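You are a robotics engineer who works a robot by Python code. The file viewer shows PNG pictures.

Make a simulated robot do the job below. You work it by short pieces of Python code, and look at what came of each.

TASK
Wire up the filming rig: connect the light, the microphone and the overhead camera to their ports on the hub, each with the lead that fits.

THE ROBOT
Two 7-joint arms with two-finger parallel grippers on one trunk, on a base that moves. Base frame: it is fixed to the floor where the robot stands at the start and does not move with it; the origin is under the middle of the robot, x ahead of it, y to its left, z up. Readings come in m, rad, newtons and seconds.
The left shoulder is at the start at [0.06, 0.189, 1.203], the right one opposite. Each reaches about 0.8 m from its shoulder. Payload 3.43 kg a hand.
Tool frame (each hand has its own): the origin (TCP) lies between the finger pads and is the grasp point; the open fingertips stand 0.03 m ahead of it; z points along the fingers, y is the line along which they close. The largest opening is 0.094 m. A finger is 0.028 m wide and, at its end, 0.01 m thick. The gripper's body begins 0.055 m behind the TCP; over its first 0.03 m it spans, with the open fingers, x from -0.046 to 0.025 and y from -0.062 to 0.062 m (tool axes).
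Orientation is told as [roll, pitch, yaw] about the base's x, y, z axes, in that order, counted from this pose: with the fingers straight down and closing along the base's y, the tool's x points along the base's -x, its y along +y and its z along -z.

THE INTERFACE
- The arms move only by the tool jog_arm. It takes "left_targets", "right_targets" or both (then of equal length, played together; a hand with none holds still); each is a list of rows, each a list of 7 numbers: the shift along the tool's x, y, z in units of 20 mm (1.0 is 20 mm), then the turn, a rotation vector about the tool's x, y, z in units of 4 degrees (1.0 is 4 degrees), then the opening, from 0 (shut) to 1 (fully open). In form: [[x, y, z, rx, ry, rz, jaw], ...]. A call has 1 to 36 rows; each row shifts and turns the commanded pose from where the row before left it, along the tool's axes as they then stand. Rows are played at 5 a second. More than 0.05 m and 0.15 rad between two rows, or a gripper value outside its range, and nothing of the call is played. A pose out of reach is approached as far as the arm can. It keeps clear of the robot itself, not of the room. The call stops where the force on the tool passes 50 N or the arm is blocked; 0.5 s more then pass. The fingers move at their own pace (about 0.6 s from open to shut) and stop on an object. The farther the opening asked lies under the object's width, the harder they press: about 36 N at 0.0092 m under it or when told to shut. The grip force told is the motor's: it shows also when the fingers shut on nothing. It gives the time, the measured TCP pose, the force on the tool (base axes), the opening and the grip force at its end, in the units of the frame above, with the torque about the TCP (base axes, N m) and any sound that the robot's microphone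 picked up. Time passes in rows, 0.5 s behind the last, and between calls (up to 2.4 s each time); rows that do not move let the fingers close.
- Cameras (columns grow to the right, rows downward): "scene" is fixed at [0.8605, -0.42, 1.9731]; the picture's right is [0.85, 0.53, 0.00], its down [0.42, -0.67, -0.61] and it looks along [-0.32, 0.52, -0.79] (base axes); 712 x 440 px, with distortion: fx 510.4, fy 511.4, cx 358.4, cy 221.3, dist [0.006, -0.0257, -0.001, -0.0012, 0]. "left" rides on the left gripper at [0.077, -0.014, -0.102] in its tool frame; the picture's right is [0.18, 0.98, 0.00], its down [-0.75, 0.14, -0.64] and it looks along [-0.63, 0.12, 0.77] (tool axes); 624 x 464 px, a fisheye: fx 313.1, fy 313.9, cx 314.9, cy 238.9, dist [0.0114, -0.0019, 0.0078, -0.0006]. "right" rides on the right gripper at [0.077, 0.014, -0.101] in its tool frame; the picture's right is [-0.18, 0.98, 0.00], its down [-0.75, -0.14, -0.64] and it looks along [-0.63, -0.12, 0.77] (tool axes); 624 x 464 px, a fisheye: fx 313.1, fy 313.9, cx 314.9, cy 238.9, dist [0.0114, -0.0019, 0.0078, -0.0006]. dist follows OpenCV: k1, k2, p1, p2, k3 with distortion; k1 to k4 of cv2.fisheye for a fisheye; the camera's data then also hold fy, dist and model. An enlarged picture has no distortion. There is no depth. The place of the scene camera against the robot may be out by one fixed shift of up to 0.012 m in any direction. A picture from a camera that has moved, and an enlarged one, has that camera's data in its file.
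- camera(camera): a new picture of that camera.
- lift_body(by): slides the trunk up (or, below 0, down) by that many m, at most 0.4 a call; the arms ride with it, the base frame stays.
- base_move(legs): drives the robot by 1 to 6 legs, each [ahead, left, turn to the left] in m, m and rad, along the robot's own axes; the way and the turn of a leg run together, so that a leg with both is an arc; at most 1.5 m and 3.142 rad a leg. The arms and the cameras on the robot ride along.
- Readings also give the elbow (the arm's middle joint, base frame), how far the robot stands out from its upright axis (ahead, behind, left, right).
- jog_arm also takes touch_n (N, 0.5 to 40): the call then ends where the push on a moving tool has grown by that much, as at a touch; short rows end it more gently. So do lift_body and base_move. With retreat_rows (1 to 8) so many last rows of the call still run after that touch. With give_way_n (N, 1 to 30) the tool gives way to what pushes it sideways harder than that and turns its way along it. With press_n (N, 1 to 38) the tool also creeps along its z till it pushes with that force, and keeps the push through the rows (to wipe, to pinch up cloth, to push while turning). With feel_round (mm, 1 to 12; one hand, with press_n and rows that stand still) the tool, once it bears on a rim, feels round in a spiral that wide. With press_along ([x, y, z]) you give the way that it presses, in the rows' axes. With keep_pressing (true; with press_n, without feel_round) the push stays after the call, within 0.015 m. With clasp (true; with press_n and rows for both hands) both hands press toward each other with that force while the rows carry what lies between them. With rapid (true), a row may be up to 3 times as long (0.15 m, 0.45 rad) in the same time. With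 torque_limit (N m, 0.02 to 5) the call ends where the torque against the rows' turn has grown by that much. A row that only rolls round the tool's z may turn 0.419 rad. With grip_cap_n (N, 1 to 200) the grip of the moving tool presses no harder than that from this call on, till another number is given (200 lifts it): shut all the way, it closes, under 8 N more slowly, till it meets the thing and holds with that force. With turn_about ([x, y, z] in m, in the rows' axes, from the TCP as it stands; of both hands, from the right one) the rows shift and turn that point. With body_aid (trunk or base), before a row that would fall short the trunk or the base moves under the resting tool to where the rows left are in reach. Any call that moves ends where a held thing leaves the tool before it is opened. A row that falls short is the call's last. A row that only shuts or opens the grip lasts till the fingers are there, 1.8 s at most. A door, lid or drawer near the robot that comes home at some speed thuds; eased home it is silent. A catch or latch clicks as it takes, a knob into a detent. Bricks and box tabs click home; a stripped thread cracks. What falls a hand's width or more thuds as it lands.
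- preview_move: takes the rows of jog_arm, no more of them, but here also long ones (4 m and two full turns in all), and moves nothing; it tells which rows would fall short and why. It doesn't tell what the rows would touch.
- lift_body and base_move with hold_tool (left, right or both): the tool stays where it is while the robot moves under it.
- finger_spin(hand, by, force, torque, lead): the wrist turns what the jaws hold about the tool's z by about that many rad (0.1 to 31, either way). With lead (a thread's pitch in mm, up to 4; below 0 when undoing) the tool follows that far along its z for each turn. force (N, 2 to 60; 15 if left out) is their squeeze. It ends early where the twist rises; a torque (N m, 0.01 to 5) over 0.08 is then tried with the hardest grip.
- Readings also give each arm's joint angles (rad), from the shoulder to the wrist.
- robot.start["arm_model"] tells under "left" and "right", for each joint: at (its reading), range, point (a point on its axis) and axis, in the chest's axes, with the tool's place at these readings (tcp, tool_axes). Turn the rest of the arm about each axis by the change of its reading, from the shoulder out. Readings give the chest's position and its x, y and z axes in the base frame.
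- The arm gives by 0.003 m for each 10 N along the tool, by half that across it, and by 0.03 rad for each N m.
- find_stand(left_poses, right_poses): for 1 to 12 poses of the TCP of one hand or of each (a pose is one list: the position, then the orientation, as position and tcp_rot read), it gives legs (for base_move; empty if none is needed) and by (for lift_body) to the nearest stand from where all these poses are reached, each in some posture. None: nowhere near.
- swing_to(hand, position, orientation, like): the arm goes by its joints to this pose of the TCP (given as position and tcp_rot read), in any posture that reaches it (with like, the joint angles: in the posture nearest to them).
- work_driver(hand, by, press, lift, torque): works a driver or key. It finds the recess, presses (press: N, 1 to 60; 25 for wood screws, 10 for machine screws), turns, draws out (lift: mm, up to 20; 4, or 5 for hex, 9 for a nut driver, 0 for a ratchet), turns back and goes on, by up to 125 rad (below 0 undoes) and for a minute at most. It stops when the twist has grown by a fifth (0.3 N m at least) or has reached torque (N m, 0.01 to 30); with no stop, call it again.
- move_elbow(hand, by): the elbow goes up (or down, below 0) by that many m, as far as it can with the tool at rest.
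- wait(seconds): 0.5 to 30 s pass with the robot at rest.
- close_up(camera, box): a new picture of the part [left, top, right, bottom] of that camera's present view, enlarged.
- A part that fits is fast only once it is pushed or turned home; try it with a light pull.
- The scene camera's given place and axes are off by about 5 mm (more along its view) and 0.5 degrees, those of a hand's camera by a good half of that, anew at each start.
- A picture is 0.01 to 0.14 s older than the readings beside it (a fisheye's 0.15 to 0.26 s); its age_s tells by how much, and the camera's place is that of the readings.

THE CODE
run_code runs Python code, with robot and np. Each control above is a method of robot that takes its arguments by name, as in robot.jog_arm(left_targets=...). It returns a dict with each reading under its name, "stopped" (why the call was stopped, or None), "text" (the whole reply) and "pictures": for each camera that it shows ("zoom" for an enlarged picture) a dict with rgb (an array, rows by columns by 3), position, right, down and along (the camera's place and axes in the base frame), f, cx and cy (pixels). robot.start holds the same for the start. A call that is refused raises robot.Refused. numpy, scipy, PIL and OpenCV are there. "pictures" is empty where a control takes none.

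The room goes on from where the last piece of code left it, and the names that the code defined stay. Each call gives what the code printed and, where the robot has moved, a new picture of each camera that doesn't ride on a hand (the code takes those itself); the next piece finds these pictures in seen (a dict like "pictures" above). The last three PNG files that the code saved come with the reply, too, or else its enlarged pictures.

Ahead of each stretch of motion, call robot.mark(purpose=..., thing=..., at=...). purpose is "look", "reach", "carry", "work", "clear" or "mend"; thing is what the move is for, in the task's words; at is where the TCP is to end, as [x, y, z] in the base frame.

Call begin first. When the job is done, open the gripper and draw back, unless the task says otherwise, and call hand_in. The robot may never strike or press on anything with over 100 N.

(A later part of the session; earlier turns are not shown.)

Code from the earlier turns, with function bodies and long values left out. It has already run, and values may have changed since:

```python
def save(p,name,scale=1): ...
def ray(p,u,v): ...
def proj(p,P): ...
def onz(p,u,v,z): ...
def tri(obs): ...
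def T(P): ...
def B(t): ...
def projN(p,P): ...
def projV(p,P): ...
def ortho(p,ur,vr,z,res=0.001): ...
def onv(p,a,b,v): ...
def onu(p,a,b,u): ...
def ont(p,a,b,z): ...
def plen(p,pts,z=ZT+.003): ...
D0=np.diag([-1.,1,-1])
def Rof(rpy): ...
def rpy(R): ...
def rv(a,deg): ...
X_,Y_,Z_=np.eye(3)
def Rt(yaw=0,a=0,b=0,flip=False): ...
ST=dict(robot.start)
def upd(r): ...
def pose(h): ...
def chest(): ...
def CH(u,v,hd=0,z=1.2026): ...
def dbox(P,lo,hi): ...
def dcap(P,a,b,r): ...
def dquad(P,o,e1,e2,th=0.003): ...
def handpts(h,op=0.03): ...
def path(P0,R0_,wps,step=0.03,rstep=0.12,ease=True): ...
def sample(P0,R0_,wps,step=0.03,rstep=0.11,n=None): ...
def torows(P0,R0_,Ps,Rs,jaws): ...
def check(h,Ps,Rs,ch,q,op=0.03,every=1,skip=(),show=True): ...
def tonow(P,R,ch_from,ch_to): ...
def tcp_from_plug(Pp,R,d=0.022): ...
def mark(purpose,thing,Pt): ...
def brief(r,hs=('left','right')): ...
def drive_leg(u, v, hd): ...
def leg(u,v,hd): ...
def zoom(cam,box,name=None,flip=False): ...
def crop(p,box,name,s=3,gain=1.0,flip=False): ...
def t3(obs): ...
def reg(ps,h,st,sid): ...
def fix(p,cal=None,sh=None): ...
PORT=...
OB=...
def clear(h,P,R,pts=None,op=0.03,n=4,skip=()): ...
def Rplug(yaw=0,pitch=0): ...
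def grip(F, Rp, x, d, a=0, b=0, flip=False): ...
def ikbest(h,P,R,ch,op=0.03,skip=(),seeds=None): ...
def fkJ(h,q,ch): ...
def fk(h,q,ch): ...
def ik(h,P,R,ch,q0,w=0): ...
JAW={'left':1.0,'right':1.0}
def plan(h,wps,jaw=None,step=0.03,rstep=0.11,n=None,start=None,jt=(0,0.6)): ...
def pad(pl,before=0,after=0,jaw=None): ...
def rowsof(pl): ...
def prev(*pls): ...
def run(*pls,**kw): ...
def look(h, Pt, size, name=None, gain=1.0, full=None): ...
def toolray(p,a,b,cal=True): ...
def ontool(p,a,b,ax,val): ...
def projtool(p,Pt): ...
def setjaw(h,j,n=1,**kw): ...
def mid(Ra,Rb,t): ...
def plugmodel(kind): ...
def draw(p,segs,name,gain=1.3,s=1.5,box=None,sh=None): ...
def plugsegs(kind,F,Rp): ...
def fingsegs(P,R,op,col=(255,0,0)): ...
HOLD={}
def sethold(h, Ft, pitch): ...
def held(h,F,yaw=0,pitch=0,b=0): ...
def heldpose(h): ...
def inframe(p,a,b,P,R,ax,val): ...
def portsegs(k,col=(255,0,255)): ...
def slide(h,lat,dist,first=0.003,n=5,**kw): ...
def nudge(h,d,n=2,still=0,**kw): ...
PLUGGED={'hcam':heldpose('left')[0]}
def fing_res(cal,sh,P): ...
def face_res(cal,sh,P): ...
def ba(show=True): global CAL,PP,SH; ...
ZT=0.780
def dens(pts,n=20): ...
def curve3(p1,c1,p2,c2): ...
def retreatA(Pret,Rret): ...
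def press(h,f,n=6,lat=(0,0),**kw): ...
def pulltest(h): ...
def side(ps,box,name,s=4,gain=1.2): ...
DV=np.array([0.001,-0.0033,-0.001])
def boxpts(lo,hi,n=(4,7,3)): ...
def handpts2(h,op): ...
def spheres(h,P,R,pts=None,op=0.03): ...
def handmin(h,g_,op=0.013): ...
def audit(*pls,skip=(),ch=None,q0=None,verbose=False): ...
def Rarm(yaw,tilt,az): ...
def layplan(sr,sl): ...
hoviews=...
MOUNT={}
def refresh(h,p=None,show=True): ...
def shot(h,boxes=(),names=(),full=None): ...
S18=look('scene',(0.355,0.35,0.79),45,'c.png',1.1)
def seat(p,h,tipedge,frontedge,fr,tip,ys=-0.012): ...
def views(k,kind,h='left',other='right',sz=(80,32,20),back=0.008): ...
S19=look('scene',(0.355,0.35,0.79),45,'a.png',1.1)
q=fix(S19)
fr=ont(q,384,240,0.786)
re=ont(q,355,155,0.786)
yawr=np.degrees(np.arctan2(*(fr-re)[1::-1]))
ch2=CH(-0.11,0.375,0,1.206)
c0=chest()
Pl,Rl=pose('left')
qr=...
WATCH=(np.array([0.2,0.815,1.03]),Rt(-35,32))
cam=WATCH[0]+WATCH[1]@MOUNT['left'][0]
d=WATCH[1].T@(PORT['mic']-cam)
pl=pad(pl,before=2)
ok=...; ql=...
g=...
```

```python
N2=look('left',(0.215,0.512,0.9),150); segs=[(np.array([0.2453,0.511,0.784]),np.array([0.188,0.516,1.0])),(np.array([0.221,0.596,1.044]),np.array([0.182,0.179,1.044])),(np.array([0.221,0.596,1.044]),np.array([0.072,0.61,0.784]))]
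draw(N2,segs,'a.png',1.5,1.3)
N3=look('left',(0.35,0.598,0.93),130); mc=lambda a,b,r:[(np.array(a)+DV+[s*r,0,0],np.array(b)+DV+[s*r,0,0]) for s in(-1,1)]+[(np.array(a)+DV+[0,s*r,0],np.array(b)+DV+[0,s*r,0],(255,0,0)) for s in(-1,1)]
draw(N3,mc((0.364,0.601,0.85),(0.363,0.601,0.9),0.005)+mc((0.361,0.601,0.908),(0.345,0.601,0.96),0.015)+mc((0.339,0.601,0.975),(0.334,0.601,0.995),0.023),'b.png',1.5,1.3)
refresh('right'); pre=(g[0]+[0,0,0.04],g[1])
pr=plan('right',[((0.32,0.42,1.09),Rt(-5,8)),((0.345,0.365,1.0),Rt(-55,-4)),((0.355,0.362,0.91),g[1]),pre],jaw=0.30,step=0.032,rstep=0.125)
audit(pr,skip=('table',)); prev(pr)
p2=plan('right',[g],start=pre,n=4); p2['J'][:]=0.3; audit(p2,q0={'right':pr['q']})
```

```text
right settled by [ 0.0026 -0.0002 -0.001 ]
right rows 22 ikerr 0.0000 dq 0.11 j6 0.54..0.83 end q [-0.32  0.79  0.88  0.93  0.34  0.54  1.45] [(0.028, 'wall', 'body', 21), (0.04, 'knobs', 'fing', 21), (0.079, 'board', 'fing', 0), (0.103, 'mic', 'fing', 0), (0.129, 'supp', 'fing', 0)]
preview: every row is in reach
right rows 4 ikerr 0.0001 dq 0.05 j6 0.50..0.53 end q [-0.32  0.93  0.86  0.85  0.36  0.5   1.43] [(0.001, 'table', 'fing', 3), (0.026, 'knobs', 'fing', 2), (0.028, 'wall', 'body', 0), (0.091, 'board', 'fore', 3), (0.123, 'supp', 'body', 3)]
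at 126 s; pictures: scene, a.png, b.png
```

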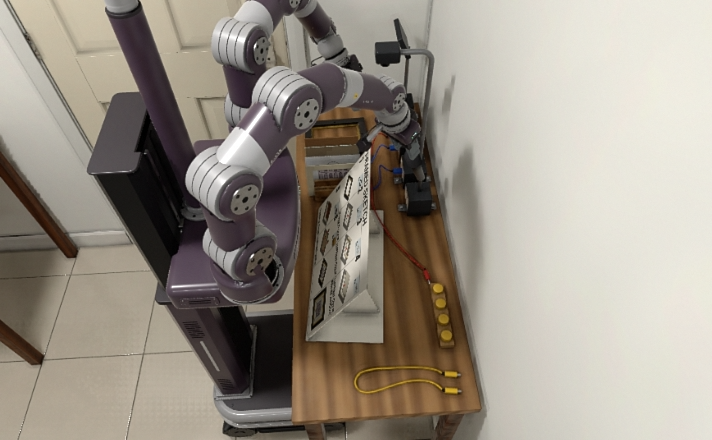

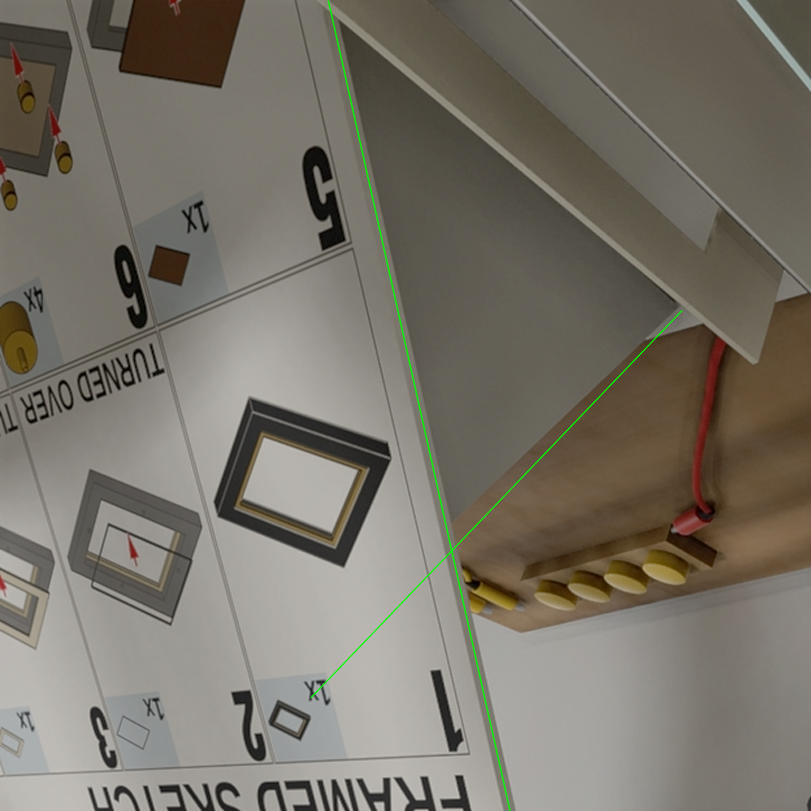

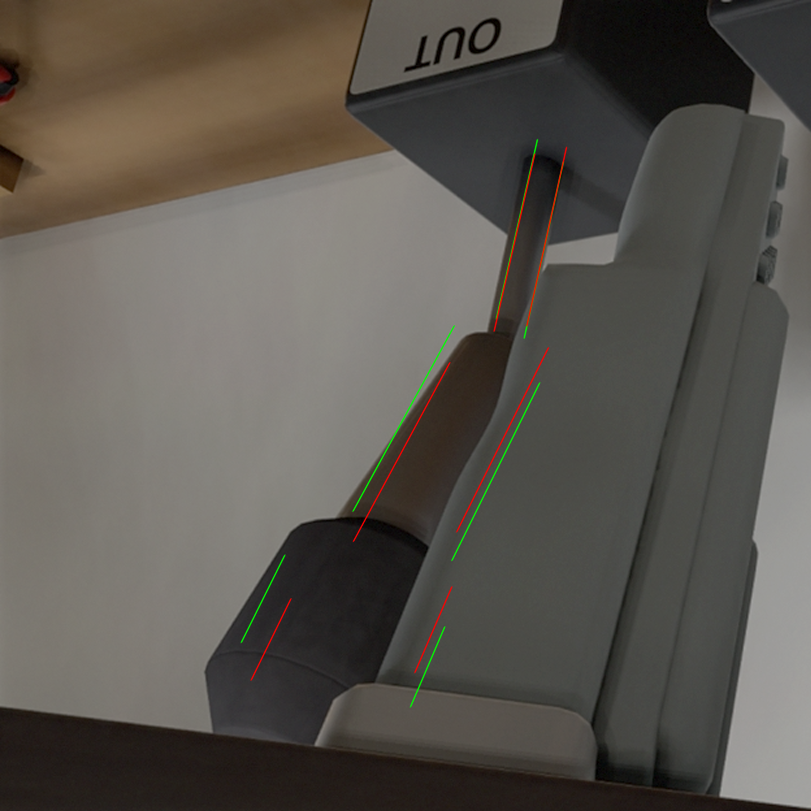

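```python
r=run(pr)
O1=look('right',fr+[-0.002,0.012,0],130,'a.png',1.4)
```

```text
t 131.4 stopped None
right [0.3579 0.3629 0.8531] F [0.6881 0.6136 0.6   ] op 0.0277 grip 0.0 q [-0.321, 0.785, 0.855, 0.983, 0.361, 0.51, 1.435]
chest [-0.1083  0.3792  1.2063] hd 0.12
["right joints allow a turn about the tool's z of: [1.571, -4.538]"]
 err [-0.0009 -0.001   0.0005] [ 0.1  -0.1  -0.03]
right settled by [0.0001 0.0007 0.    ]
at 131 s; pictures: scene, a.png
```

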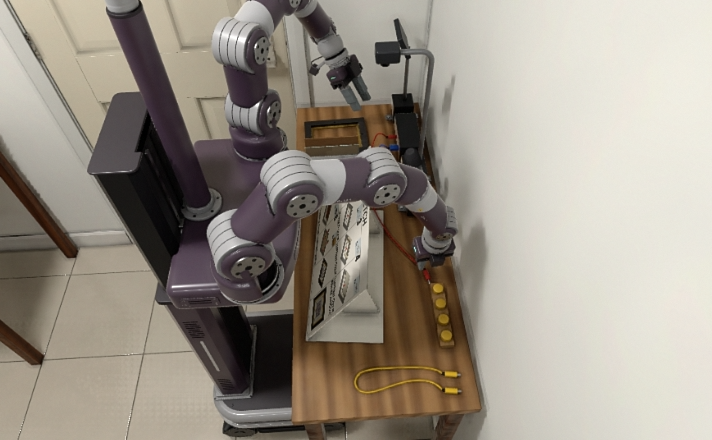

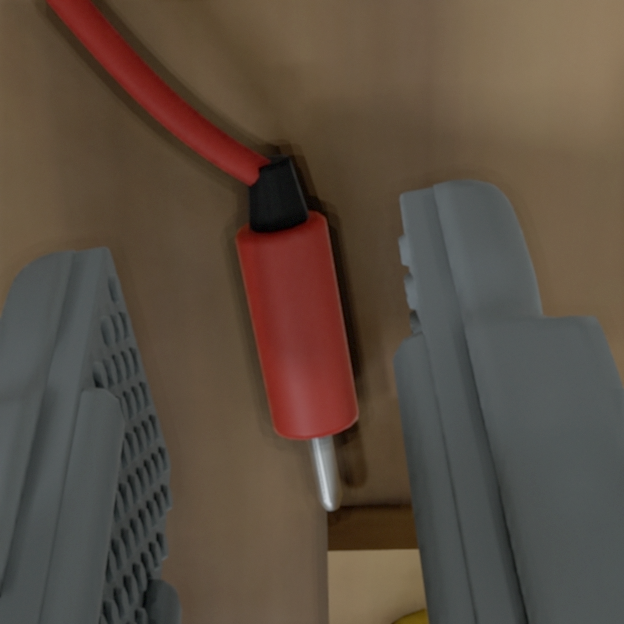

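```python
q=fix(O1); zc=0.786
tip=ont(q,332,510,zc); fr=ont(q,316,423,zc); re=ont(q,282,225,zc); yawr=np.degrees(np.arctan2(*(tip-re)[1::-1])); print(tip,fr,re,yawr)
g=grip(fr,Rplug(yawr),-0.0245,0.0268,-10); P0,R0_=pose('right')
print('lowest corner',min((g[0]+g[1]@np.array([x,y,0.03]))[2] for x in(-0.012,0.012) for y in(-0.014,0.014)))
pr=plan('right',[g],n=5); r=run(pr,touch_n=4)
O2=look('right',fr+[-0.002,0.012,0],130,'a.png',1.4); print('front in tool',pose('right')[1].T@(fr-pose('right')[0]))
```

```text
[0.3625 0.3292 0.786 ] [0.3605 0.3427 0.786 ] [0.3568 0.3704 0.786 ] -82.0696081409213
lowest corner 0.7807648370583578
t 133.4 stopped None
right [0.3578 0.3612 0.8138] F [0.3376 0.1267 0.    ] op 0.0277 grip 0.0 q [-0.316, 0.927, 0.836, 0.899, 0.382, 0.478, 1.412]
chest [-0.1079  0.3795  1.2068] hd 0.12
["right joints allow a turn about the tool's z of: [1.571, -4.538]"]
 err [ 0.     -0.0012  0.0014] [ 0.03 -0.05 -0.27]
right settled by [ 0.0003 -0.0002 -0.0014]
front in tool [-0.0227 -0.0001  0.0228]
at 133 s; pictures: scene, a.png
```

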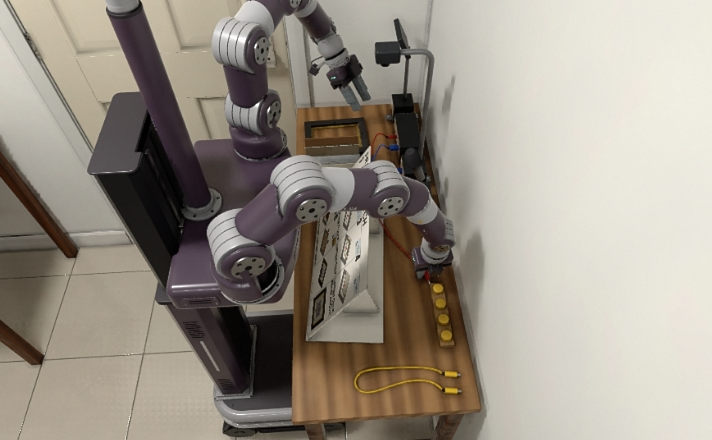

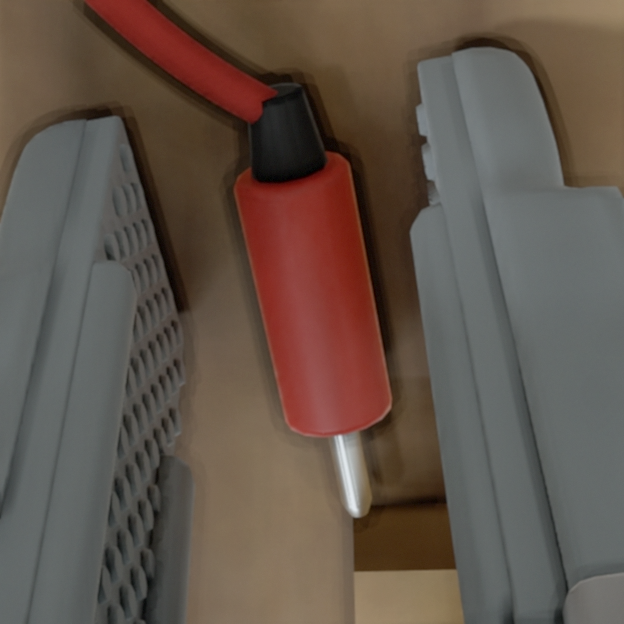

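```python
q=fix(O2); P,R=pose('right'); f=R.T@(ont(q,338,416,0.786)-P); re=R.T@(ont(q,292,171,0.786)-P); print(f,re,ontool(O2,123,117,2,0.03),ontool(O2,176,312,2,0.03),ontool(O2,418,63,2,0.03))
sh=float(np.clip(f[0]+0.0243,0,0.002)); d=R.T@(-Rplug(yawr)[:,0]*sh)
r=upd(robot.jog_arm(right_targets=[[float(d[0]/0.02),0,float(d[2]/0.02),0,0,0,0.30],[0,0,0,0,0,0,0]])); JAW['right']=0; brief(r,['right'])
O3=look('right',fr+[-0.002,0.012,0],130,'a.png',1.4); P,R=pose('right'); print('front in tool',R.T@(fr-P))
```

```text
[-0.0224  0.0007  0.0229] [0.0055 0.0007 0.0278] [ 0.0134 -0.0149  0.03  ] [-0.0103 -0.0151  0.03  ] [0.0135 0.0146 0.03  ]
t 134.1 stopped None
right [0.3574 0.3621 0.8121] F [-0.9512  0.5614 -0.7   ] op 0.0108 grip 36.0 q [-0.319, 0.929, 0.833, 0.899, 0.379, 0.48, 1.419]
chest [-0.108   0.3797  1.2068] hd 0.12
["right joints allow a turn about the tool's z of: [1.571, -4.538]"]
right settled by [0.0013 0.0011 0.0003]
front in tool [-0.0248 -0.001   0.0224]
at 134 s; pictures: scene, a.png
```

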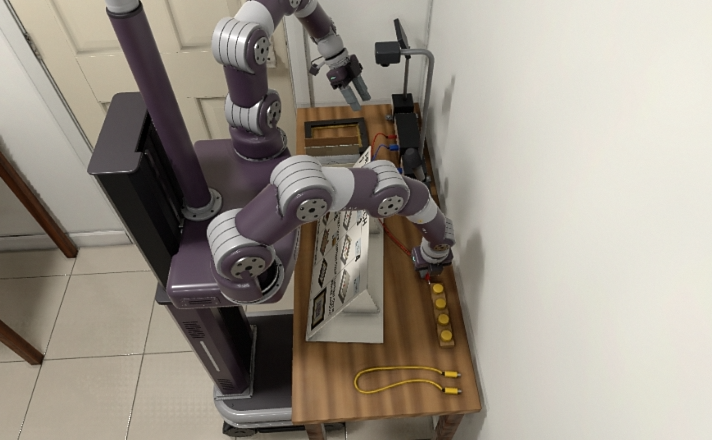

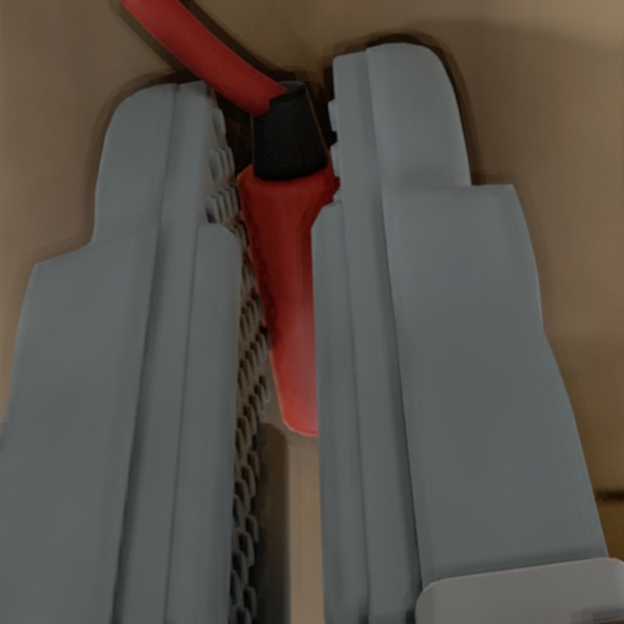

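```python
sethold('right',(-0.0243,0,0.0226),-10)
OB['supp']=lambda P:np.minimum.reduce([dcap(P,(0.221,0.259,0.784),(0.16,0.264,1.0),0.003),dcap(P,(0.2445,0.509,0.784),(0.182,0.514,1.0),0.003)]+[dcap(P,(0.2445-k,0.509,0.784),(0.182-k*0.5,0.514,1.0-k*0.9),0.003) for k in(0.02,0.04,0.06)])
BE=-53
pre=held('right',PORT['mic']-[0.014+0.005,0,0],b=BE); fin=held('right',PORT['mic'],b=BE)
wps=[held('right',(0.355,0.355,0.825),-80,0,0),held('right',(0.345,0.44,0.855),-52,0,-20),held('right',(0.318,0.53,0.848),-20,0,-44),held('right',(0.3105,0.572,0.834),-6,0,-51),pre]
pr=plan('right',wps,step=0.022,rstep=0.09); audit(pr,skip=('table',),verbose=True)
p2=plan('right',wps+[fin],step=0.022,rstep=0.09); prev(p2)
print([round(float(OB['boxes']((P+R@HOLD['right'][0]+(R@D0@rv(Y_,-10))[:,0]*0.014)[None])[0]),3) for P,R in zip(pr['Ps'],pr['Rs'])])
```

```text
0 [0.357 0.365 0.823] [-0.32  0.9   0.83  0.91  0.37  0.49  1.42] 0.000 [(0.027, 'knobs', 'fing'), (0.03, 'wall', 'body')]
1 [0.354 0.37  0.842] [-0.34  0.83  0.84  0.96  0.36  0.51  1.43] 0.000 [(0.032, 'wall', 'body'), (0.039, 'knobs', 'fing')]
2 [0.35  0.377 0.854] [-0.35  0.78  0.86  0.99  0.37  0.5   1.4 ] 0.000 [(0.036, 'wall', 'body'), (0.052, 'knobs', 'fing')]
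3 [0.347 0.386 0.861] [-0.37  0.72  0.91  1.    0.42  0.45  1.3 ] 0.000 [(0.042, 'wall', 'body'), (0.063, 'knobs', 'fing')]
4 [0.343 0.397 0.867] [-0.4   0.67  0.96  1.01  0.48  0.42  1.19] 0.000 [(0.047, 'wall', 'body'), (0.075, 'knobs', 'fing')]
5 [0.339 0.408 0.872] [-0.42  0.63  1.01  1.    0.54  0.38  1.08] 0.000 [(0.052, 'wall', 'body'), (0.082, 'board', 'fore')]
6 [0.336 0.42  0.875] [-0.44  0.58  1.07  0.98  0.61  0.36  0.96] 0.000 [(0.058, 'wall', 'body'), (0.074, 'board', 'fore')]
7 [0.332 0.432 0.878] [-0.47  0.54  1.14  0.94  0.69  0.34  0.84] 0.000 [(0.063, 'wall', 'body'), (0.064, 'board', 'cam')]
8 [0.328 0.443 0.88 ] [-0.49  0.5   1.22  0.89  0.76  0.32  0.72] 0.000 [(0.053, 'board', 'cam'), (0.069, 'wall', 'body')]
9 [0.324 0.453 0.88 ] [-0.5   0.47  1.32  0.81  0.85  0.32  0.58] 0.000 [(0.043, 'board', 'cam'), (0.058, 'supp', 'cam')]
10 [0.32  0.462 0.879] [-0.51  0.44  1.43  0.7   0.95  0.35  0.43] 0.000 [(0.036, 'board', 'cam'), (0.05, 'supp', 'cam')]
11 [0.315 0.471 0.879] [-0.51  0.42  1.53  0.59  1.03  0.39  0.29] 0.000 [(0.029, 'board', 'cam'), (0.042, 'supp', 'cam')]
12 [0.311 0.479 0.877] [-0.51  0.42  1.61  0.49  1.1   0.42  0.17] 0.000 [(0.023, 'board', 'cam'), (0.037, 'supp', 'cam')]
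13 [0.306 0.487 0.876] [-0.51  0.43  1.63  0.47  1.22  0.45 -0.01] 0.000 [(0.019, 'board', 'cam'), (0.034, 'supp', 'cam')]
14 [0.302 0.495 0.874] [-0.51  0.46  1.63  0.45  1.33  0.49 -0.18] 0.000 [(0.016, 'board', 'cam'), (0.031, 'supp', 'cam')]
15 [0.298 0.503 0.872] [-0.51  0.5   1.63  0.43  1.4   0.53 -0.31] 0.000 [(0.015, 'board', 'cam'), (0.028, 'supp', 'cam')]
16 [0.295 0.512 0.869] [-0.51  0.54  1.63  0.38  1.44  0.58 -0.41] 0.000 [(0.012, 'board', 'fore'), (0.026, 'supp', 'cam')]
17 [0.293 0.521 0.867] [-0.51  0.61  1.62  0.31  1.46  0.63 -0.48] 0.000 [(0.009, 'board', 'fore'), (0.023, 'boxes', 'fing')]
18 [0.291 0.531 0.862] [-0.51  0.69  1.56  0.27  1.44  0.7  -0.52] 0.000 [(0.01, 'board', 'fore'), (0.022, 'boxes', 'fing')]
19 [0.289 0.541 0.857] [-0.51  0.79  1.49  0.23  1.42  0.76 -0.55] 0.000 [(0.01, 'board', 'fore'), (0.022, 'supp', 'cam')]
20 [0.288 0.554 0.851] [-0.52  0.91  1.4   0.19  1.39  0.83 -0.57] 0.000 [(0.01, 'board', 'fore'), (0.019, 'supp', 'cam')]
21 [0.29  0.568 0.845] [-0.53  1.03  1.28  0.16  1.35  0.88 -0.56] 0.000 [(0.01, 'board', 'fore'), (0.016, 'supp', 'cam')]
22 [0.291 0.577 0.842] [-0.54  1.1   1.2   0.14  1.33  0.91 -0.55] 0.000 [(0.01, 'board', 'fore'), (0.015, 'supp', 'cam')]
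right rows 23 ikerr 0.0000 dq 0.18 j6 0.32..0.91 end q [-0.54  1.1   1.2   0.14  1.33  0.91 -0.55] [(0.009, 'board', 'fore', 17), (0.015, 'supp', 'cam', 22), (0.022, 'boxes', 'fing', 18), (0.027, 'knobs', 'fing', 0), (0.03, 'wall', 'body', 0)]
preview: every row is in reach
[0.23, 0.225, 0.218, 0.208, 0.196, 0.183, 0.169, 0.155, 0.141, 0.129, 0.117, 0.105, 0.094, 0.082, 0.071, 0.059, 0.047, 0.034, 0.021, 0.008, 0.005, 0.005, 0.005]
at 135 s; pictures: scene
```

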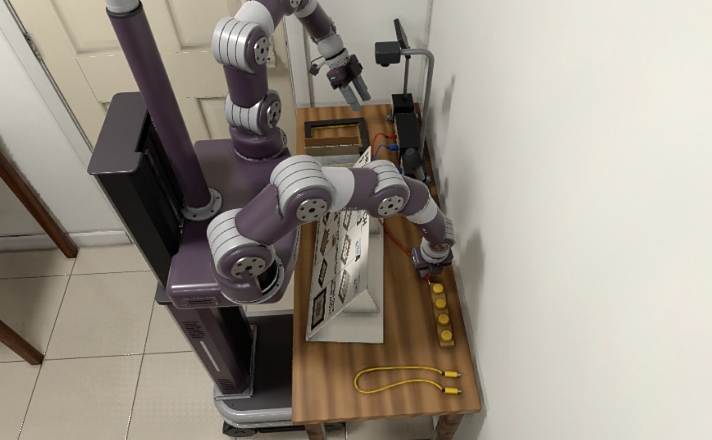

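```python
P,R=pose('right'); ch=chest(); print(T(ST['right_elbow']))
Q={}
for j3 in(0.83,0.5,0.2,0.0,-0.2,-0.4):
    q=np.array(ST['right_joint angles'])
    for k in range(30):
        q[2]=j3; q,e,er=ik('right',P,R,ch,q)
    Q[j3]=q; print(j3,q.round(2),fk('right',q,ch)[2][3].round(4))
wps=[held('right',(0.355,0.355,0.815),-80,0,0),held('right',(0.35,0.44,0.832),-62,0,-30),held('right',(0.325,0.52,0.832),-30,0,-48),held('right',(0.3095,0.568,0.828),-8,0,-52),pre]
pr=plan('right',wps,step=0.022,rstep=0.09)
for j3 in Q: audit(pr,skip=('table',),q0={'right':Q[j3]})
audit(pr,q0={'right':Q[0.0]})
print([round(float(OB['boxes']((P+R@HOLD['right'][0]+(R@D0@rv(Y_,-10))[:,0]*0.014)[None])[0]),3) for P,R in zip(pr['Ps'],pr['Rs'])])
```

```text
[0.2128 0.2765 1.2378]
0.83 [-0.32  0.94  0.83  0.88  0.37  0.49  1.42] [0.2134 0.2784 1.2364]
0.5 [-0.32  1.07  0.5   1.17  0.45  0.41  1.34] [0.2334 0.285  1.25  ]
0.2 [-0.32  1.2   0.2   1.39  0.51  0.36  1.27] [0.2453 0.289  1.2569]
0.0 [-0.32  1.3   0.    1.51  0.54  0.34  1.24] [0.2498 0.2905 1.2592]
-0.2 [-0.32  1.4  -0.2   1.62  0.55  0.34  1.23] [0.2514 0.291  1.2601]
-0.4 [-0.32  1.5  -0.4   1.71  0.54  0.34  1.24] [0.2502 0.2906 1.2595]
right rows 24 ikerr 0.0001 dq 0.51 j6 0.16..0.89 end q [-0.54  1.09  1.07  0.37  1.4   0.89 -0.66] [(-0.016, 'board', 'fore', 16), (0.015, 'supp', 'cam', 22), (0.02, 'boxes', 'fing', 18), (0.028, 'knobs', 'fing', 0), (0.03, 'wall', 'body', 0)]
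right rows 24 ikerr 0.0001 dq 0.51 j6 0.16..0.89 end q [-0.54  1.09  1.07  0.37  1.4   0.89 -0.66] [(-0.016, 'board', 'fore', 16), (0.015, 'supp', 'cam', 22), (0.02, 'boxes', 'fing', 18), (0.028, 'knobs', 'fing', 0), (0.03, 'wall', 'body', 0)]
right rows 24 ikerr 0.0001 dq 0.28 j6 0.15..0.89 end q [-0.54  1.09  1.07  0.37  1.4   0.89 -0.66] [(-0.016, 'board', 'fore', 16), (0.015, 'supp', 'cam', 22), (0.02, 'boxes', 'fing', 18), (0.028, 'knobs', 'fing', 0), (0.03, 'wall', 'body', 0)]
right rows 24 ikerr 0.0001 dq 0.37 j6 0.16..0.89 end q [-0.54  1.09  1.07  0.37  1.4   0.89 -0.66] [(-0.016, 'board', 'fore', 16), (0.015, 'supp', 'cam', 22), (0.02, 'boxes', 'fing', 18), (0.028, 'knobs', 'fing', 0), (0.03, 'wall', 'body', 0)]
right rows 24 ikerr 0.0001 dq 0.58 j6 0.17..0.87 end q [-0.54  1.29  0.38  1.11  1.6   0.87 -0.97] [(0.002, 'board', 'fore', 14), (0.015, 'supp', 'cam', 22), (0.02, 'boxes', 'fing', 18), (0.028, 'knobs', 'fing', 0), (0.03, 'wall', 'body', 0)]
right rows 24 ikerr 0.0001 dq 0.61 j6 0.17..0.87 end q [-0.54  1.67 -0.42  1.57  1.64  0.87 -1.04] [(0.007, 'board', 'fore', 12), (0.015, 'supp', 'cam', 22), (0.02, 'boxes', 'fing', 18), (0.028, 'knobs', 'fing', 0), (0.03, 'wall', 'body', 0)]
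right rows 24 ikerr 0.0001 dq 0.37 j6 0.16..0.89 end q [-0.54  1.09  1.07  0.37  1.4   0.89 -0.66] [(-0.016, 'board', 'fore', 16), (0.011, 'table', 'fing', 0), (0.015, 'supp', 'cam', 22), (0.02, 'boxes', 'fing', 18), (0.028, 'knobs', 'fing', 0)]
[0.229, 0.223, 0.213, 0.202, 0.19, 0.177, 0.164, 0.151, 0.139, 0.128, 0.116, 0.105, 0.094, 0.083, 0.071, 0.06, 0.049, 0.038, 0.027, 0.017, 0.007, 0.007, 0.006, 0.005]
at 135 s; pictures: none, as the robot has not moved
```

```python
P0,R0_=pose('right'); Ft=HOLD['right'][0]
def at(F,R): return np.array(F)-R@Ft,R
wps=[at((0.36,0.355,0.815),R0_),at((0.36,0.43,0.835),mid(R0_,pre[1],0.5)),at((0.347,0.505,0.835),mid(R0_,pre[1],0.93)),at((0.311,0.553,0.83),pre[1]),pre]
pr=plan('right',wps,step=0.022,rstep=0.09)
for j3 in(0.83,0.0): audit(pr,skip=('table',),q0={'right':Q[j3]},verbose=j3>0.5)
print([round(float(OB['boxes']((P+R@Ft+(R@D0@rv(Y_,-10))[:,0]*0.014)[None])[0]),3) for P,R in zip(pr['Ps'],pr['Rs'])])
```

```text
0 [0.358 0.367 0.823] [-0.33  0.9   0.83  0.9   0.37  0.5   1.44] 0.000 [(0.028, 'knobs', 'fing'), (0.029, 'wall', 'body')]
1 [0.358 0.373 0.84 ] [-0.34  0.85  0.83  0.94  0.36  0.51  1.46] 0.000 [(0.03, 'wall', 'body'), (0.04, 'knobs', 'fing')]
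2 [0.356 0.38  0.845] [-0.35  0.82  0.87  0.94  0.42  0.49  1.36] 0.000 [(0.032, 'wall', 'body'), (0.048, 'knobs', 'fing')]
3 [0.355 0.386 0.849] [-0.35  0.78  0.92  0.93  0.51  0.47  1.2 ] 0.000 [(0.034, 'wall', 'body'), (0.055, 'knobs', 'fing')]
4 [0.353 0.392 0.852] [-0.35  0.74  0.97  0.91  0.6   0.47  1.05] 0.000 [(0.036, 'wall', 'body'), (0.062, 'knobs', 'fing')]
5 [0.352 0.398 0.855] [-0.34  0.71  1.04  0.88  0.69  0.47  0.9 ] 0.000 [(0.038, 'wall', 'body'), (0.068, 'knobs', 'fing')]
6 [0.35  0.403 0.857] [-0.34  0.68  1.1   0.84  0.77  0.48  0.75] 0.000 [(0.04, 'wall', 'body'), (0.075, 'knobs', 'fing')]
7 [0.348 0.409 0.859] [-0.34  0.65  1.16  0.79  0.85  0.49  0.61] 0.000 [(0.043, 'wall', 'body'), (0.081, 'knobs', 'fing')]
8 [0.346 0.414 0.86 ] [-0.33  0.63  1.22  0.74  0.92  0.52  0.47] 0.000 [(0.046, 'wall', 'body'), (0.078, 'board', 'fore')]
9 [0.344 0.42  0.861] [-0.33  0.62  1.27  0.69  0.98  0.55  0.35] 0.000 [(0.049, 'wall', 'body'), (0.074, 'board', 'fore')]
10 [0.342 0.426 0.862] [-0.33  0.62  1.32  0.64  1.03  0.58  0.24] 0.000 [(0.052, 'wall', 'body'), (0.071, 'board', 'fore')]
11 [0.34  0.432 0.862] [-0.32  0.63  1.35  0.58  1.07  0.61  0.13] 0.000 [(0.055, 'wall', 'body'), (0.068, 'board', 'fore')]
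12 [0.339 0.437 0.862] [-0.32  0.64  1.38  0.53  1.1   0.65  0.03] 0.000 [(0.057, 'wall', 'body'), (0.065, 'board', 'fore')]
13 [0.338 0.443 0.861] [-0.32  0.67  1.39  0.48  1.13  0.69 -0.06] 0.000 [(0.058, 'wall', 'motor'), (0.062, 'board', 'fore')]
14 [0.337 0.448 0.86 ] [-0.31  0.7   1.4   0.44  1.16  0.73 -0.15] 0.000 [(0.058, 'wall', 'motor'), (0.06, 'board', 'fore')]
15 [0.335 0.454 0.859] [-0.31  0.74  1.4   0.39  1.17  0.78 -0.23] 0.000 [(0.057, 'board', 'fore'), (0.058, 'wall', 'motor')]
16 [0.334 0.46  0.858] [-0.31  0.78  1.39  0.35  1.19  0.82 -0.31] 0.000 [(0.055, 'board', 'fore'), (0.057, 'wall', 'motor')]
17 [0.332 0.467 0.857] [-0.31  0.83  1.37  0.31  1.2   0.87 -0.38] 0.000 [(0.052, 'board', 'fore'), (0.057, 'wall', 'motor')]
18 [0.33  0.474 0.855] [-0.32  0.88  1.35  0.27  1.2   0.91 -0.45] 0.000 [(0.049, 'board', 'fore'), (0.056, 'boxes', 'fing')]
19 [0.327 0.483 0.854] [-0.33  0.93  1.22  0.38  1.25  0.93 -0.58] 0.000 [(0.047, 'boxes', 'fing'), (0.054, 'board', 'fore')]
20 [0.32  0.495 0.852] [-0.35  0.96  1.11  0.53  1.31  0.93 -0.69] 0.000 [(0.035, 'boxes', 'fing'), (0.056, 'board', 'fore')]
21 [0.303 0.511 0.849] [-0.39  0.96  1.14  0.52  1.36  0.92 -0.74] 0.000 [(0.026, 'boxes', 'fing'), (0.043, 'board', 'fore')]
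22 [0.291 0.529 0.846] [-0.44  0.98  1.14  0.5   1.39  0.92 -0.77] 0.000 [(0.028, 'boxes', 'fing'), (0.034, 'board', 'fore')]
23 [0.291 0.549 0.844] [-0.48  1.02  1.1   0.47  1.4   0.91 -0.74] 0.000 [(0.025, 'boxes', 'fing'), (0.029, 'board', 'fore')]
24 [0.291 0.567 0.842] [-0.52  1.06  1.06  0.45  1.41  0.89 -0.71] 0.000 [(0.021, 'supp', 'cam'), (0.022, 'boxes', 'fing')]
25 [0.291 0.577 0.842] [-0.54  1.09  1.03  0.43  1.42  0.88 -0.69] 0.000 [(0.015, 'supp', 'cam'), (0.022, 'boxes', 'fing')]
right rows 26 ikerr 0.0001 dq 0.16 j6 0.47..0.93 end q [-0.54  1.09  1.03  0.43  1.42  0.88 -0.69] [(0.015, 'supp', 'cam', 25), (0.022, 'boxes', 'fing', 24), (0.024, 'board', 'fore', 25), (0.028, 'knobs', 'fing', 0), (0.029, 'wall', 'body', 0)]
right rows 26 ikerr 0.0001 dq 0.23 j6 0.32..0.90 end q [-0.54  1.25  0.46  1.04  1.59  0.87 -0.95] [(0.015, 'supp', 'cam', 25), (0.022, 'boxes', 'fing', 24), (0.028, 'knobs', 'fing', 0), (0.029, 'wall', 'body', 0), (0.031, 'mic', 'body', 25)]
[0.229, 0.222, 0.214, 0.206, 0.198, 0.191, 0.183, 0.175, 0.167, 0.158, 0.15, 0.14, 0.131, 0.123, 0.114, 0.105, 0.096, 0.086, 0.075, 0.063, 0.049, 0.031, 0.012, 0.005, 0.005, 0.005]
at 135 s; pictures: none, as the robot has not moved
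```

```python
wps=[at((0.36,0.355,0.815),R0_),at((0.36,0.43,0.835),mid(R0_,pre[1],0.48)),at((0.343,0.505,0.835),mid(R0_,pre[1],0.85)),at((0.3105,0.553,0.83),mid(R0_,pre[1],0.985)),pre]
pr=plan('right',wps,step=0.022,rstep=0.1); audit(pr,skip=('table',))
print(min(round(float(OB['boxes']((P+R@Ft+(R@D0@rv(Y_,-10))[:,0]*0.014)[None])[0]),4) for P,R in zip(pr['Ps'],pr['Rs'])))
p2=plan('right',wps+[(fin[0]+[0.008,0,0],fin[1])],step=0.022,rstep=0.1)
if prev(p2) and prev(pr):
    mark('carry','red microphone lead, second plug, to the microphone port',pre[0])
    r=run(pr); P1=views('mic','red',h='right',other='left',sz=(110,36,26),back=0.01)
    P,R=pose('right'); print(clear('right',P,R,fk('right',ST['right_joint angles'],chest())[2],0.011,5))
```

```text
right rows 22 ikerr 0.0000 dq 0.18 j6 0.46..0.93 end q [-0.54  1.1   1.2   0.14  1.33  0.91 -0.55] [(0.01, 'board', 'fore', 21), (0.015, 'supp', 'cam', 21), (0.022, 'boxes', 'fing', 20), (0.028, 'knobs', 'fing', 0), (0.029, 'wall', 'body', 0)]
0.005
preview: every row is in reach
preview: every row is in reach
t 140.0 stopped None
right [0.2888 0.5771 0.8404] F [ 0.3019 -0.0941 -0.2   ] op 0.0108 grip 36.2 q [-0.545, 1.059, 1.157, 0.276, 1.372, 0.883, -0.614]
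chest [-0.1073  0.3801  1.2054] hd 0.12
["right joints allow a turn about the tool's z of: [4.014, -2.443]"]
 err [-0.0019  0.0003 -0.0011] [-0.39 -0.21  0.  ]
left settled by [-0.0011  0.0007  0.    ]
front-port [-0.0206  0.0002 -0.0009] axis [1.     0.0016 0.0065]
[(0.013, 'supp', 'cam'), (0.016, 'board', 'fore'), (0.023, 'boxes', 'fing'), (0.031, 'table', 'fing'), (0.032, 'mic', 'body')]
at 140 s; pictures: scene, a.png, b.png, c.png
```

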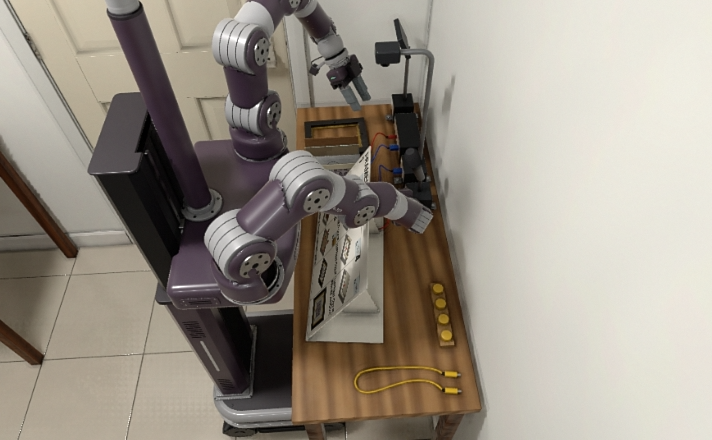

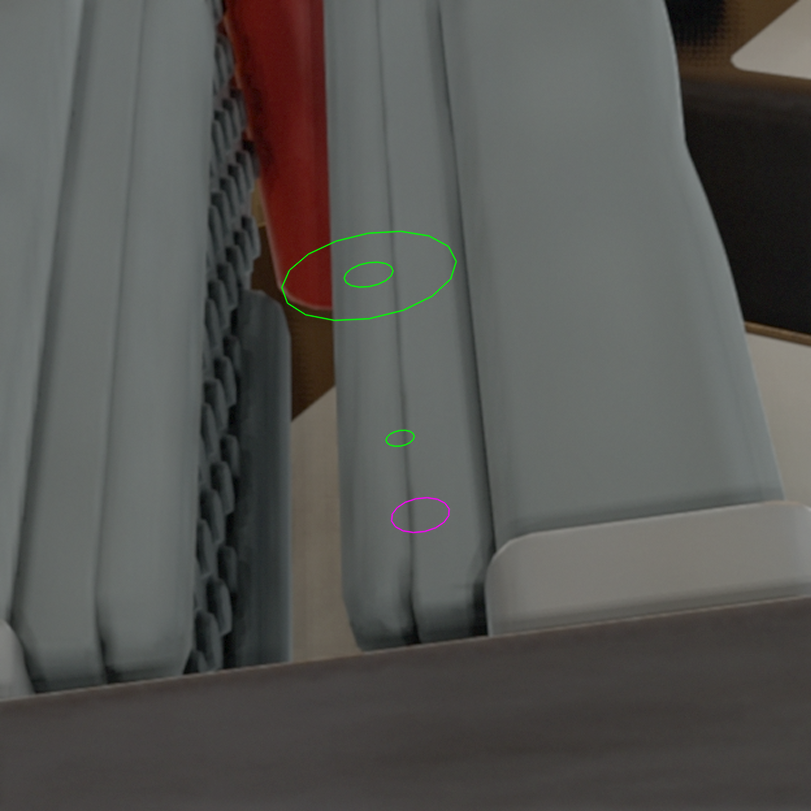

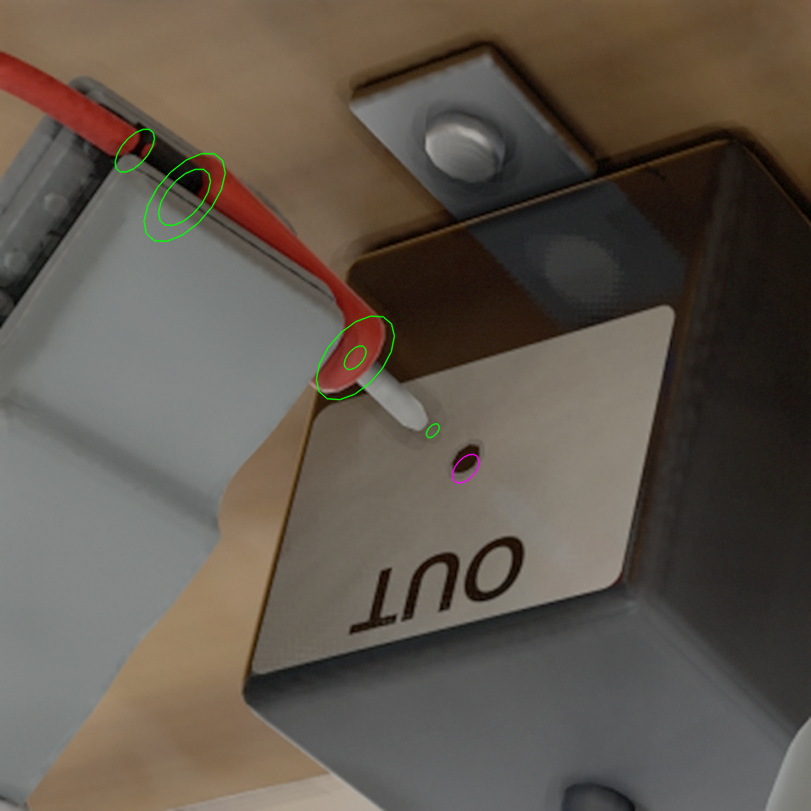

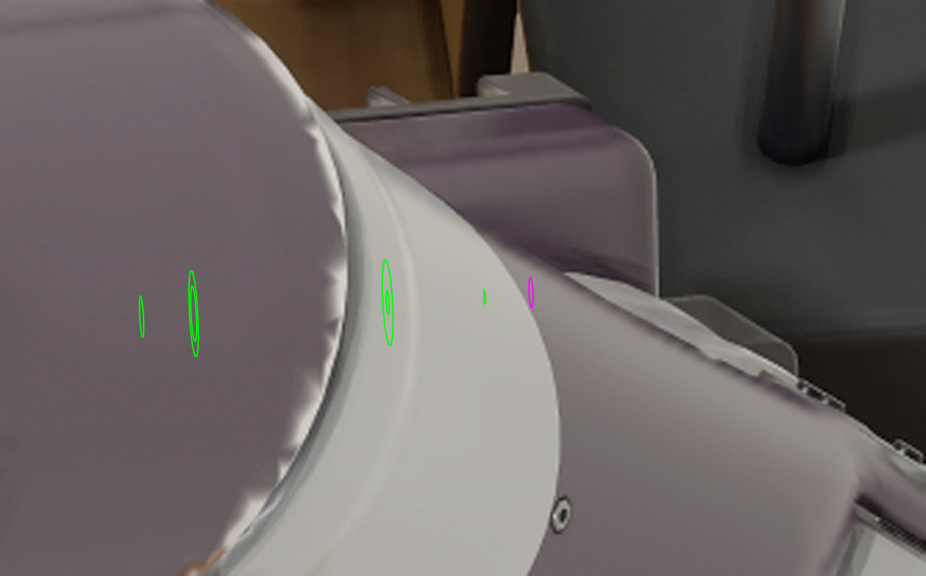

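```python
print(T(ST['right_elbow']))
r=upd(robot.move_elbow(hand='right',by=0.04)); brief(r,['right']); print(T(ST['right_elbow']))
Pt=PORT['mic']-[0.008,0,0]; P2=look('left',Pt,36); P3=look('right',Pt,150)
P,R=pose('right'); print(clear('right',P,R,fk('right',ST['right_joint angles'],chest())[2],0.011,5))
F,Rp=heldpose('right'); print(F-PORT['mic'])
q=fix(P1[1]); off=PORT['mic']-onu(q,465/1.3,459/1.3,0.3297); print('off',off)
LAB=[onu(q,a_/1.3,b_/1.3,0.3297)+off for a_,b_ in[(313,408),(677,303),(620,587),(249,676)]]; print(LAB)
lab=[(LAB[i],LAB[(i+1)%4],(0,255,255)) for i in range(4)]
segs=plugsegs('red',F,Rp)+portsegs('mic')+lab
draw(P2,segs,'a.png',1.5,1.3); draw(P3,segs+fingsegs(P,R,0.0108)+plugsegs('blue',PORT['cam'],np.eye(3)),'b.png',1.5,1.5)
```

```text
[0.1589 0.3181 1.1582]
t 141.1 stopped None
right [0.2889 0.5769 0.8399] F [ 0.5811 -0.0486 -1.2   ] op 0.0108 grip 35.7 q [-0.543, 1.19, 0.63, 0.897, 1.56, 0.864, -0.906]
chest [-0.1074  0.3798  1.21  ] hd 0.12
[0.2004 0.3398 1.1967]
left settled by [-0.0009  0.0003  0.0019]
right settled by [0.0023 0.0014 0.0007]
[(0.014, 'supp', 'cam'), (0.021, 'boxes', 'fing'), (0.03, 'mic', 'body'), (0.03, 'table', 'fing'), (0.041, 'board', 'fore')]
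[-0.0185  0.0015 -0.001 ]
off [0.     0.0004 0.0016]
[array([0.3297, 0.5666, 0.809 ]), array([0.3297, 0.6292, 0.8096]), array([0.3297, 0.6298, 0.853 ]), array([0.3297, 0.5675, 0.8524])]
at 141 s; pictures: scene, a.png, b.png
```

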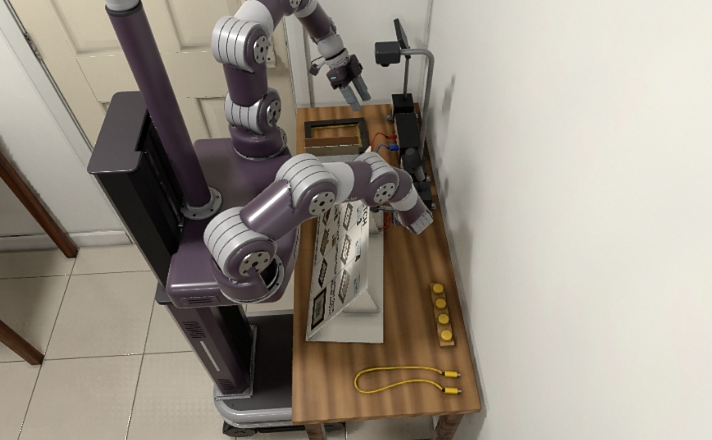

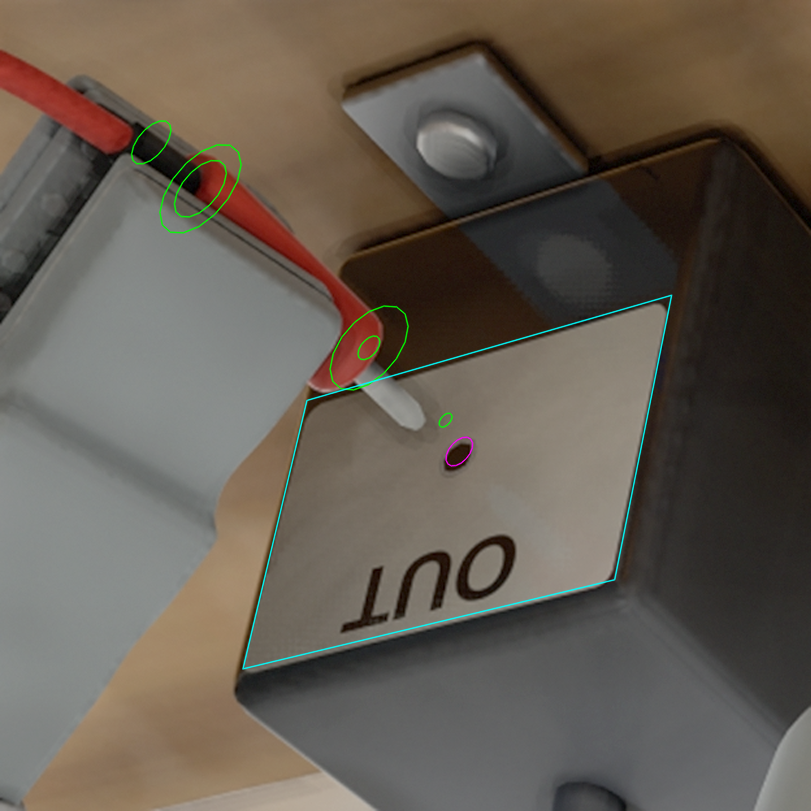

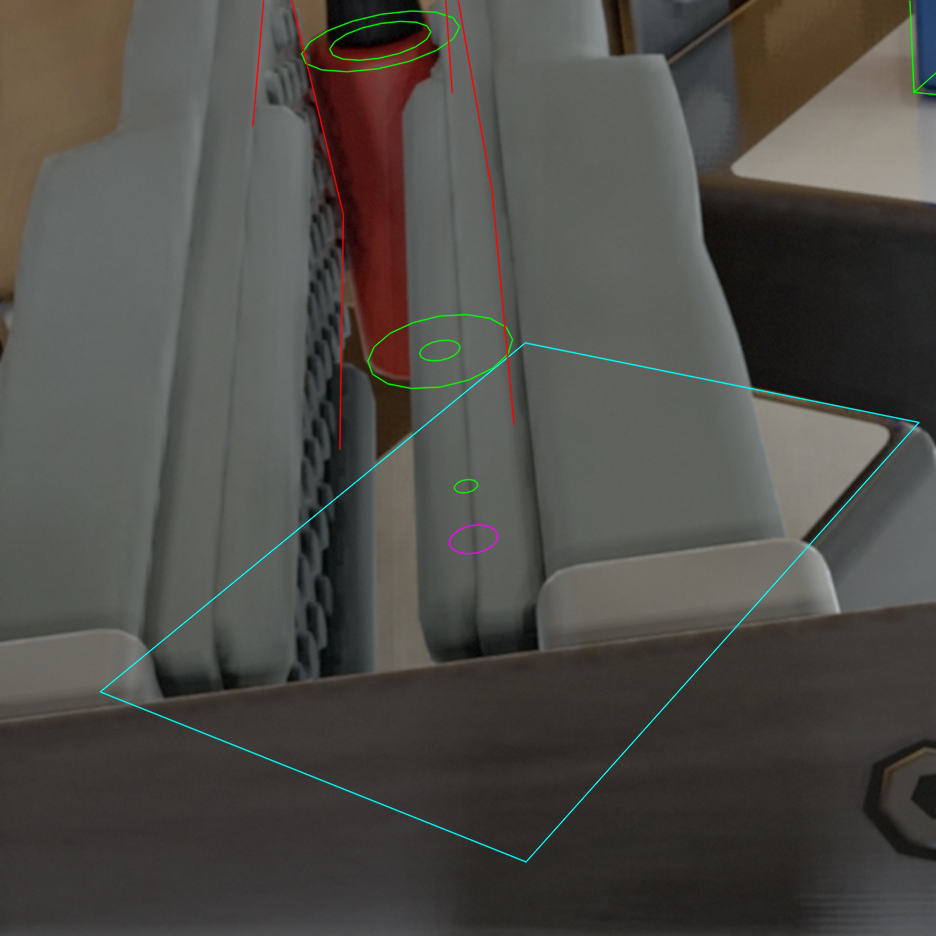

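```python
import inspect
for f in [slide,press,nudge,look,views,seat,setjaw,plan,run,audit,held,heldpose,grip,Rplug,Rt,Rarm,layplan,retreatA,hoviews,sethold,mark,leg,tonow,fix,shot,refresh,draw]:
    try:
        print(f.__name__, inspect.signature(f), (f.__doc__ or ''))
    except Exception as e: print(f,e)
print(pose('right')); print(heldpose('right')); print(PLUGGED); print(JAW,HOLD)
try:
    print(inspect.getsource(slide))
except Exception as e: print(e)
```

```text
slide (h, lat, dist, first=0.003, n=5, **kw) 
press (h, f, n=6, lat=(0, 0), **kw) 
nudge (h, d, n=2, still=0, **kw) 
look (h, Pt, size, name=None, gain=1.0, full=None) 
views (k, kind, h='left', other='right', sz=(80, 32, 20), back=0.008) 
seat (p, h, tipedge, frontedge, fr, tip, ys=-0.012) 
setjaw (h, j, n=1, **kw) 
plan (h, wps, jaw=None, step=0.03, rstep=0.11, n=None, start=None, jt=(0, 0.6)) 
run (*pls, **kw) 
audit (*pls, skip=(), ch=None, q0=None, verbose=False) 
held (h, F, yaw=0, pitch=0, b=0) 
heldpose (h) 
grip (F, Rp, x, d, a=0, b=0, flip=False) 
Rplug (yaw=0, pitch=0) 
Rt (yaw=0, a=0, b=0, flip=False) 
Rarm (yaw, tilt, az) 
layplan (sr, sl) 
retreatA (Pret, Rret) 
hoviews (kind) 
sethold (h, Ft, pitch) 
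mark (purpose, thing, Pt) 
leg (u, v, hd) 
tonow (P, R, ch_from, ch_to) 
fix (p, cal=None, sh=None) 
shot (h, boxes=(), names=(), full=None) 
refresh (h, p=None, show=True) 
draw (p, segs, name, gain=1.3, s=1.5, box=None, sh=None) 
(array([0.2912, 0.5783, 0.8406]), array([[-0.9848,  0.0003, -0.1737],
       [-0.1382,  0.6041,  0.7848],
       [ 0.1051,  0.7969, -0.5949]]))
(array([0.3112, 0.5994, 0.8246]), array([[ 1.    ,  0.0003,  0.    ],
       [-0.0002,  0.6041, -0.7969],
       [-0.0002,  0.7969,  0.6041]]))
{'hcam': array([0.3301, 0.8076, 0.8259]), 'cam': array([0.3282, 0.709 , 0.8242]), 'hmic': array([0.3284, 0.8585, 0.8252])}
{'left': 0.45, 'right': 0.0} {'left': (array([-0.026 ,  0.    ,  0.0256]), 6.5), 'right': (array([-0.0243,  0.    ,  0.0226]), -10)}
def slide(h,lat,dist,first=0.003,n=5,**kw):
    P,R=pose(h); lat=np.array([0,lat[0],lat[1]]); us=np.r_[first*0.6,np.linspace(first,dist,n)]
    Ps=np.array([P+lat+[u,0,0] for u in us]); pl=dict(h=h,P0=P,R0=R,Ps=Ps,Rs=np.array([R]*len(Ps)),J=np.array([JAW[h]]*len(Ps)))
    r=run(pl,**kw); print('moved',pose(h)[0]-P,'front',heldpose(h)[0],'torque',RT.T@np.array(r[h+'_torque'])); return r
at 141 s; pictures: none, as the robot has not moved
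```

```python
mark('work','microphone lead plug into microphone OUT port',pose('right')[0]+[0.018,0,0])
r=slide('right',(-0.0003,-0.0005),0.012,first=0.0012,n=5,touch_n=6)
p=look('left',PORT['mic']-[0.008,0,0],60,'a.png',1.5)
```

```text
t 143.2 stopped stopped in row 6 (right hand): the force on the tool changed by as much as was asked; the commanded pose now lies on the row's line, as far along as the tool got
right [0.2983 0.5768 0.8403] F [0.7428 2.9152 2.3   ] op 0.0108 grip 36.2 q [-0.529, 1.223, 0.602, 0.864, 1.529, 0.874, -0.878]
chest [-0.1076  0.38    1.2101] hd 0.12
["right joints allow a turn about the tool's z of: [4.014, -2.443]", "stopped in row 6 (right hand): the force on the tool changed by as much as was asked; the commanded pose now lies on the row's line, as far along as the tool got"]
 err [-0.0049 -0.0012  0.0002] [ 0.36 -0.32  0.07]
moved [ 0.0071 -0.0015 -0.0003] front [0.3184 0.598  0.8245] torque [ 0.0903 -0.1142  0.05  ]
left settled by [-0.0009  0.0004  0.0019]
at 143 s; pictures: scene, a.png
```

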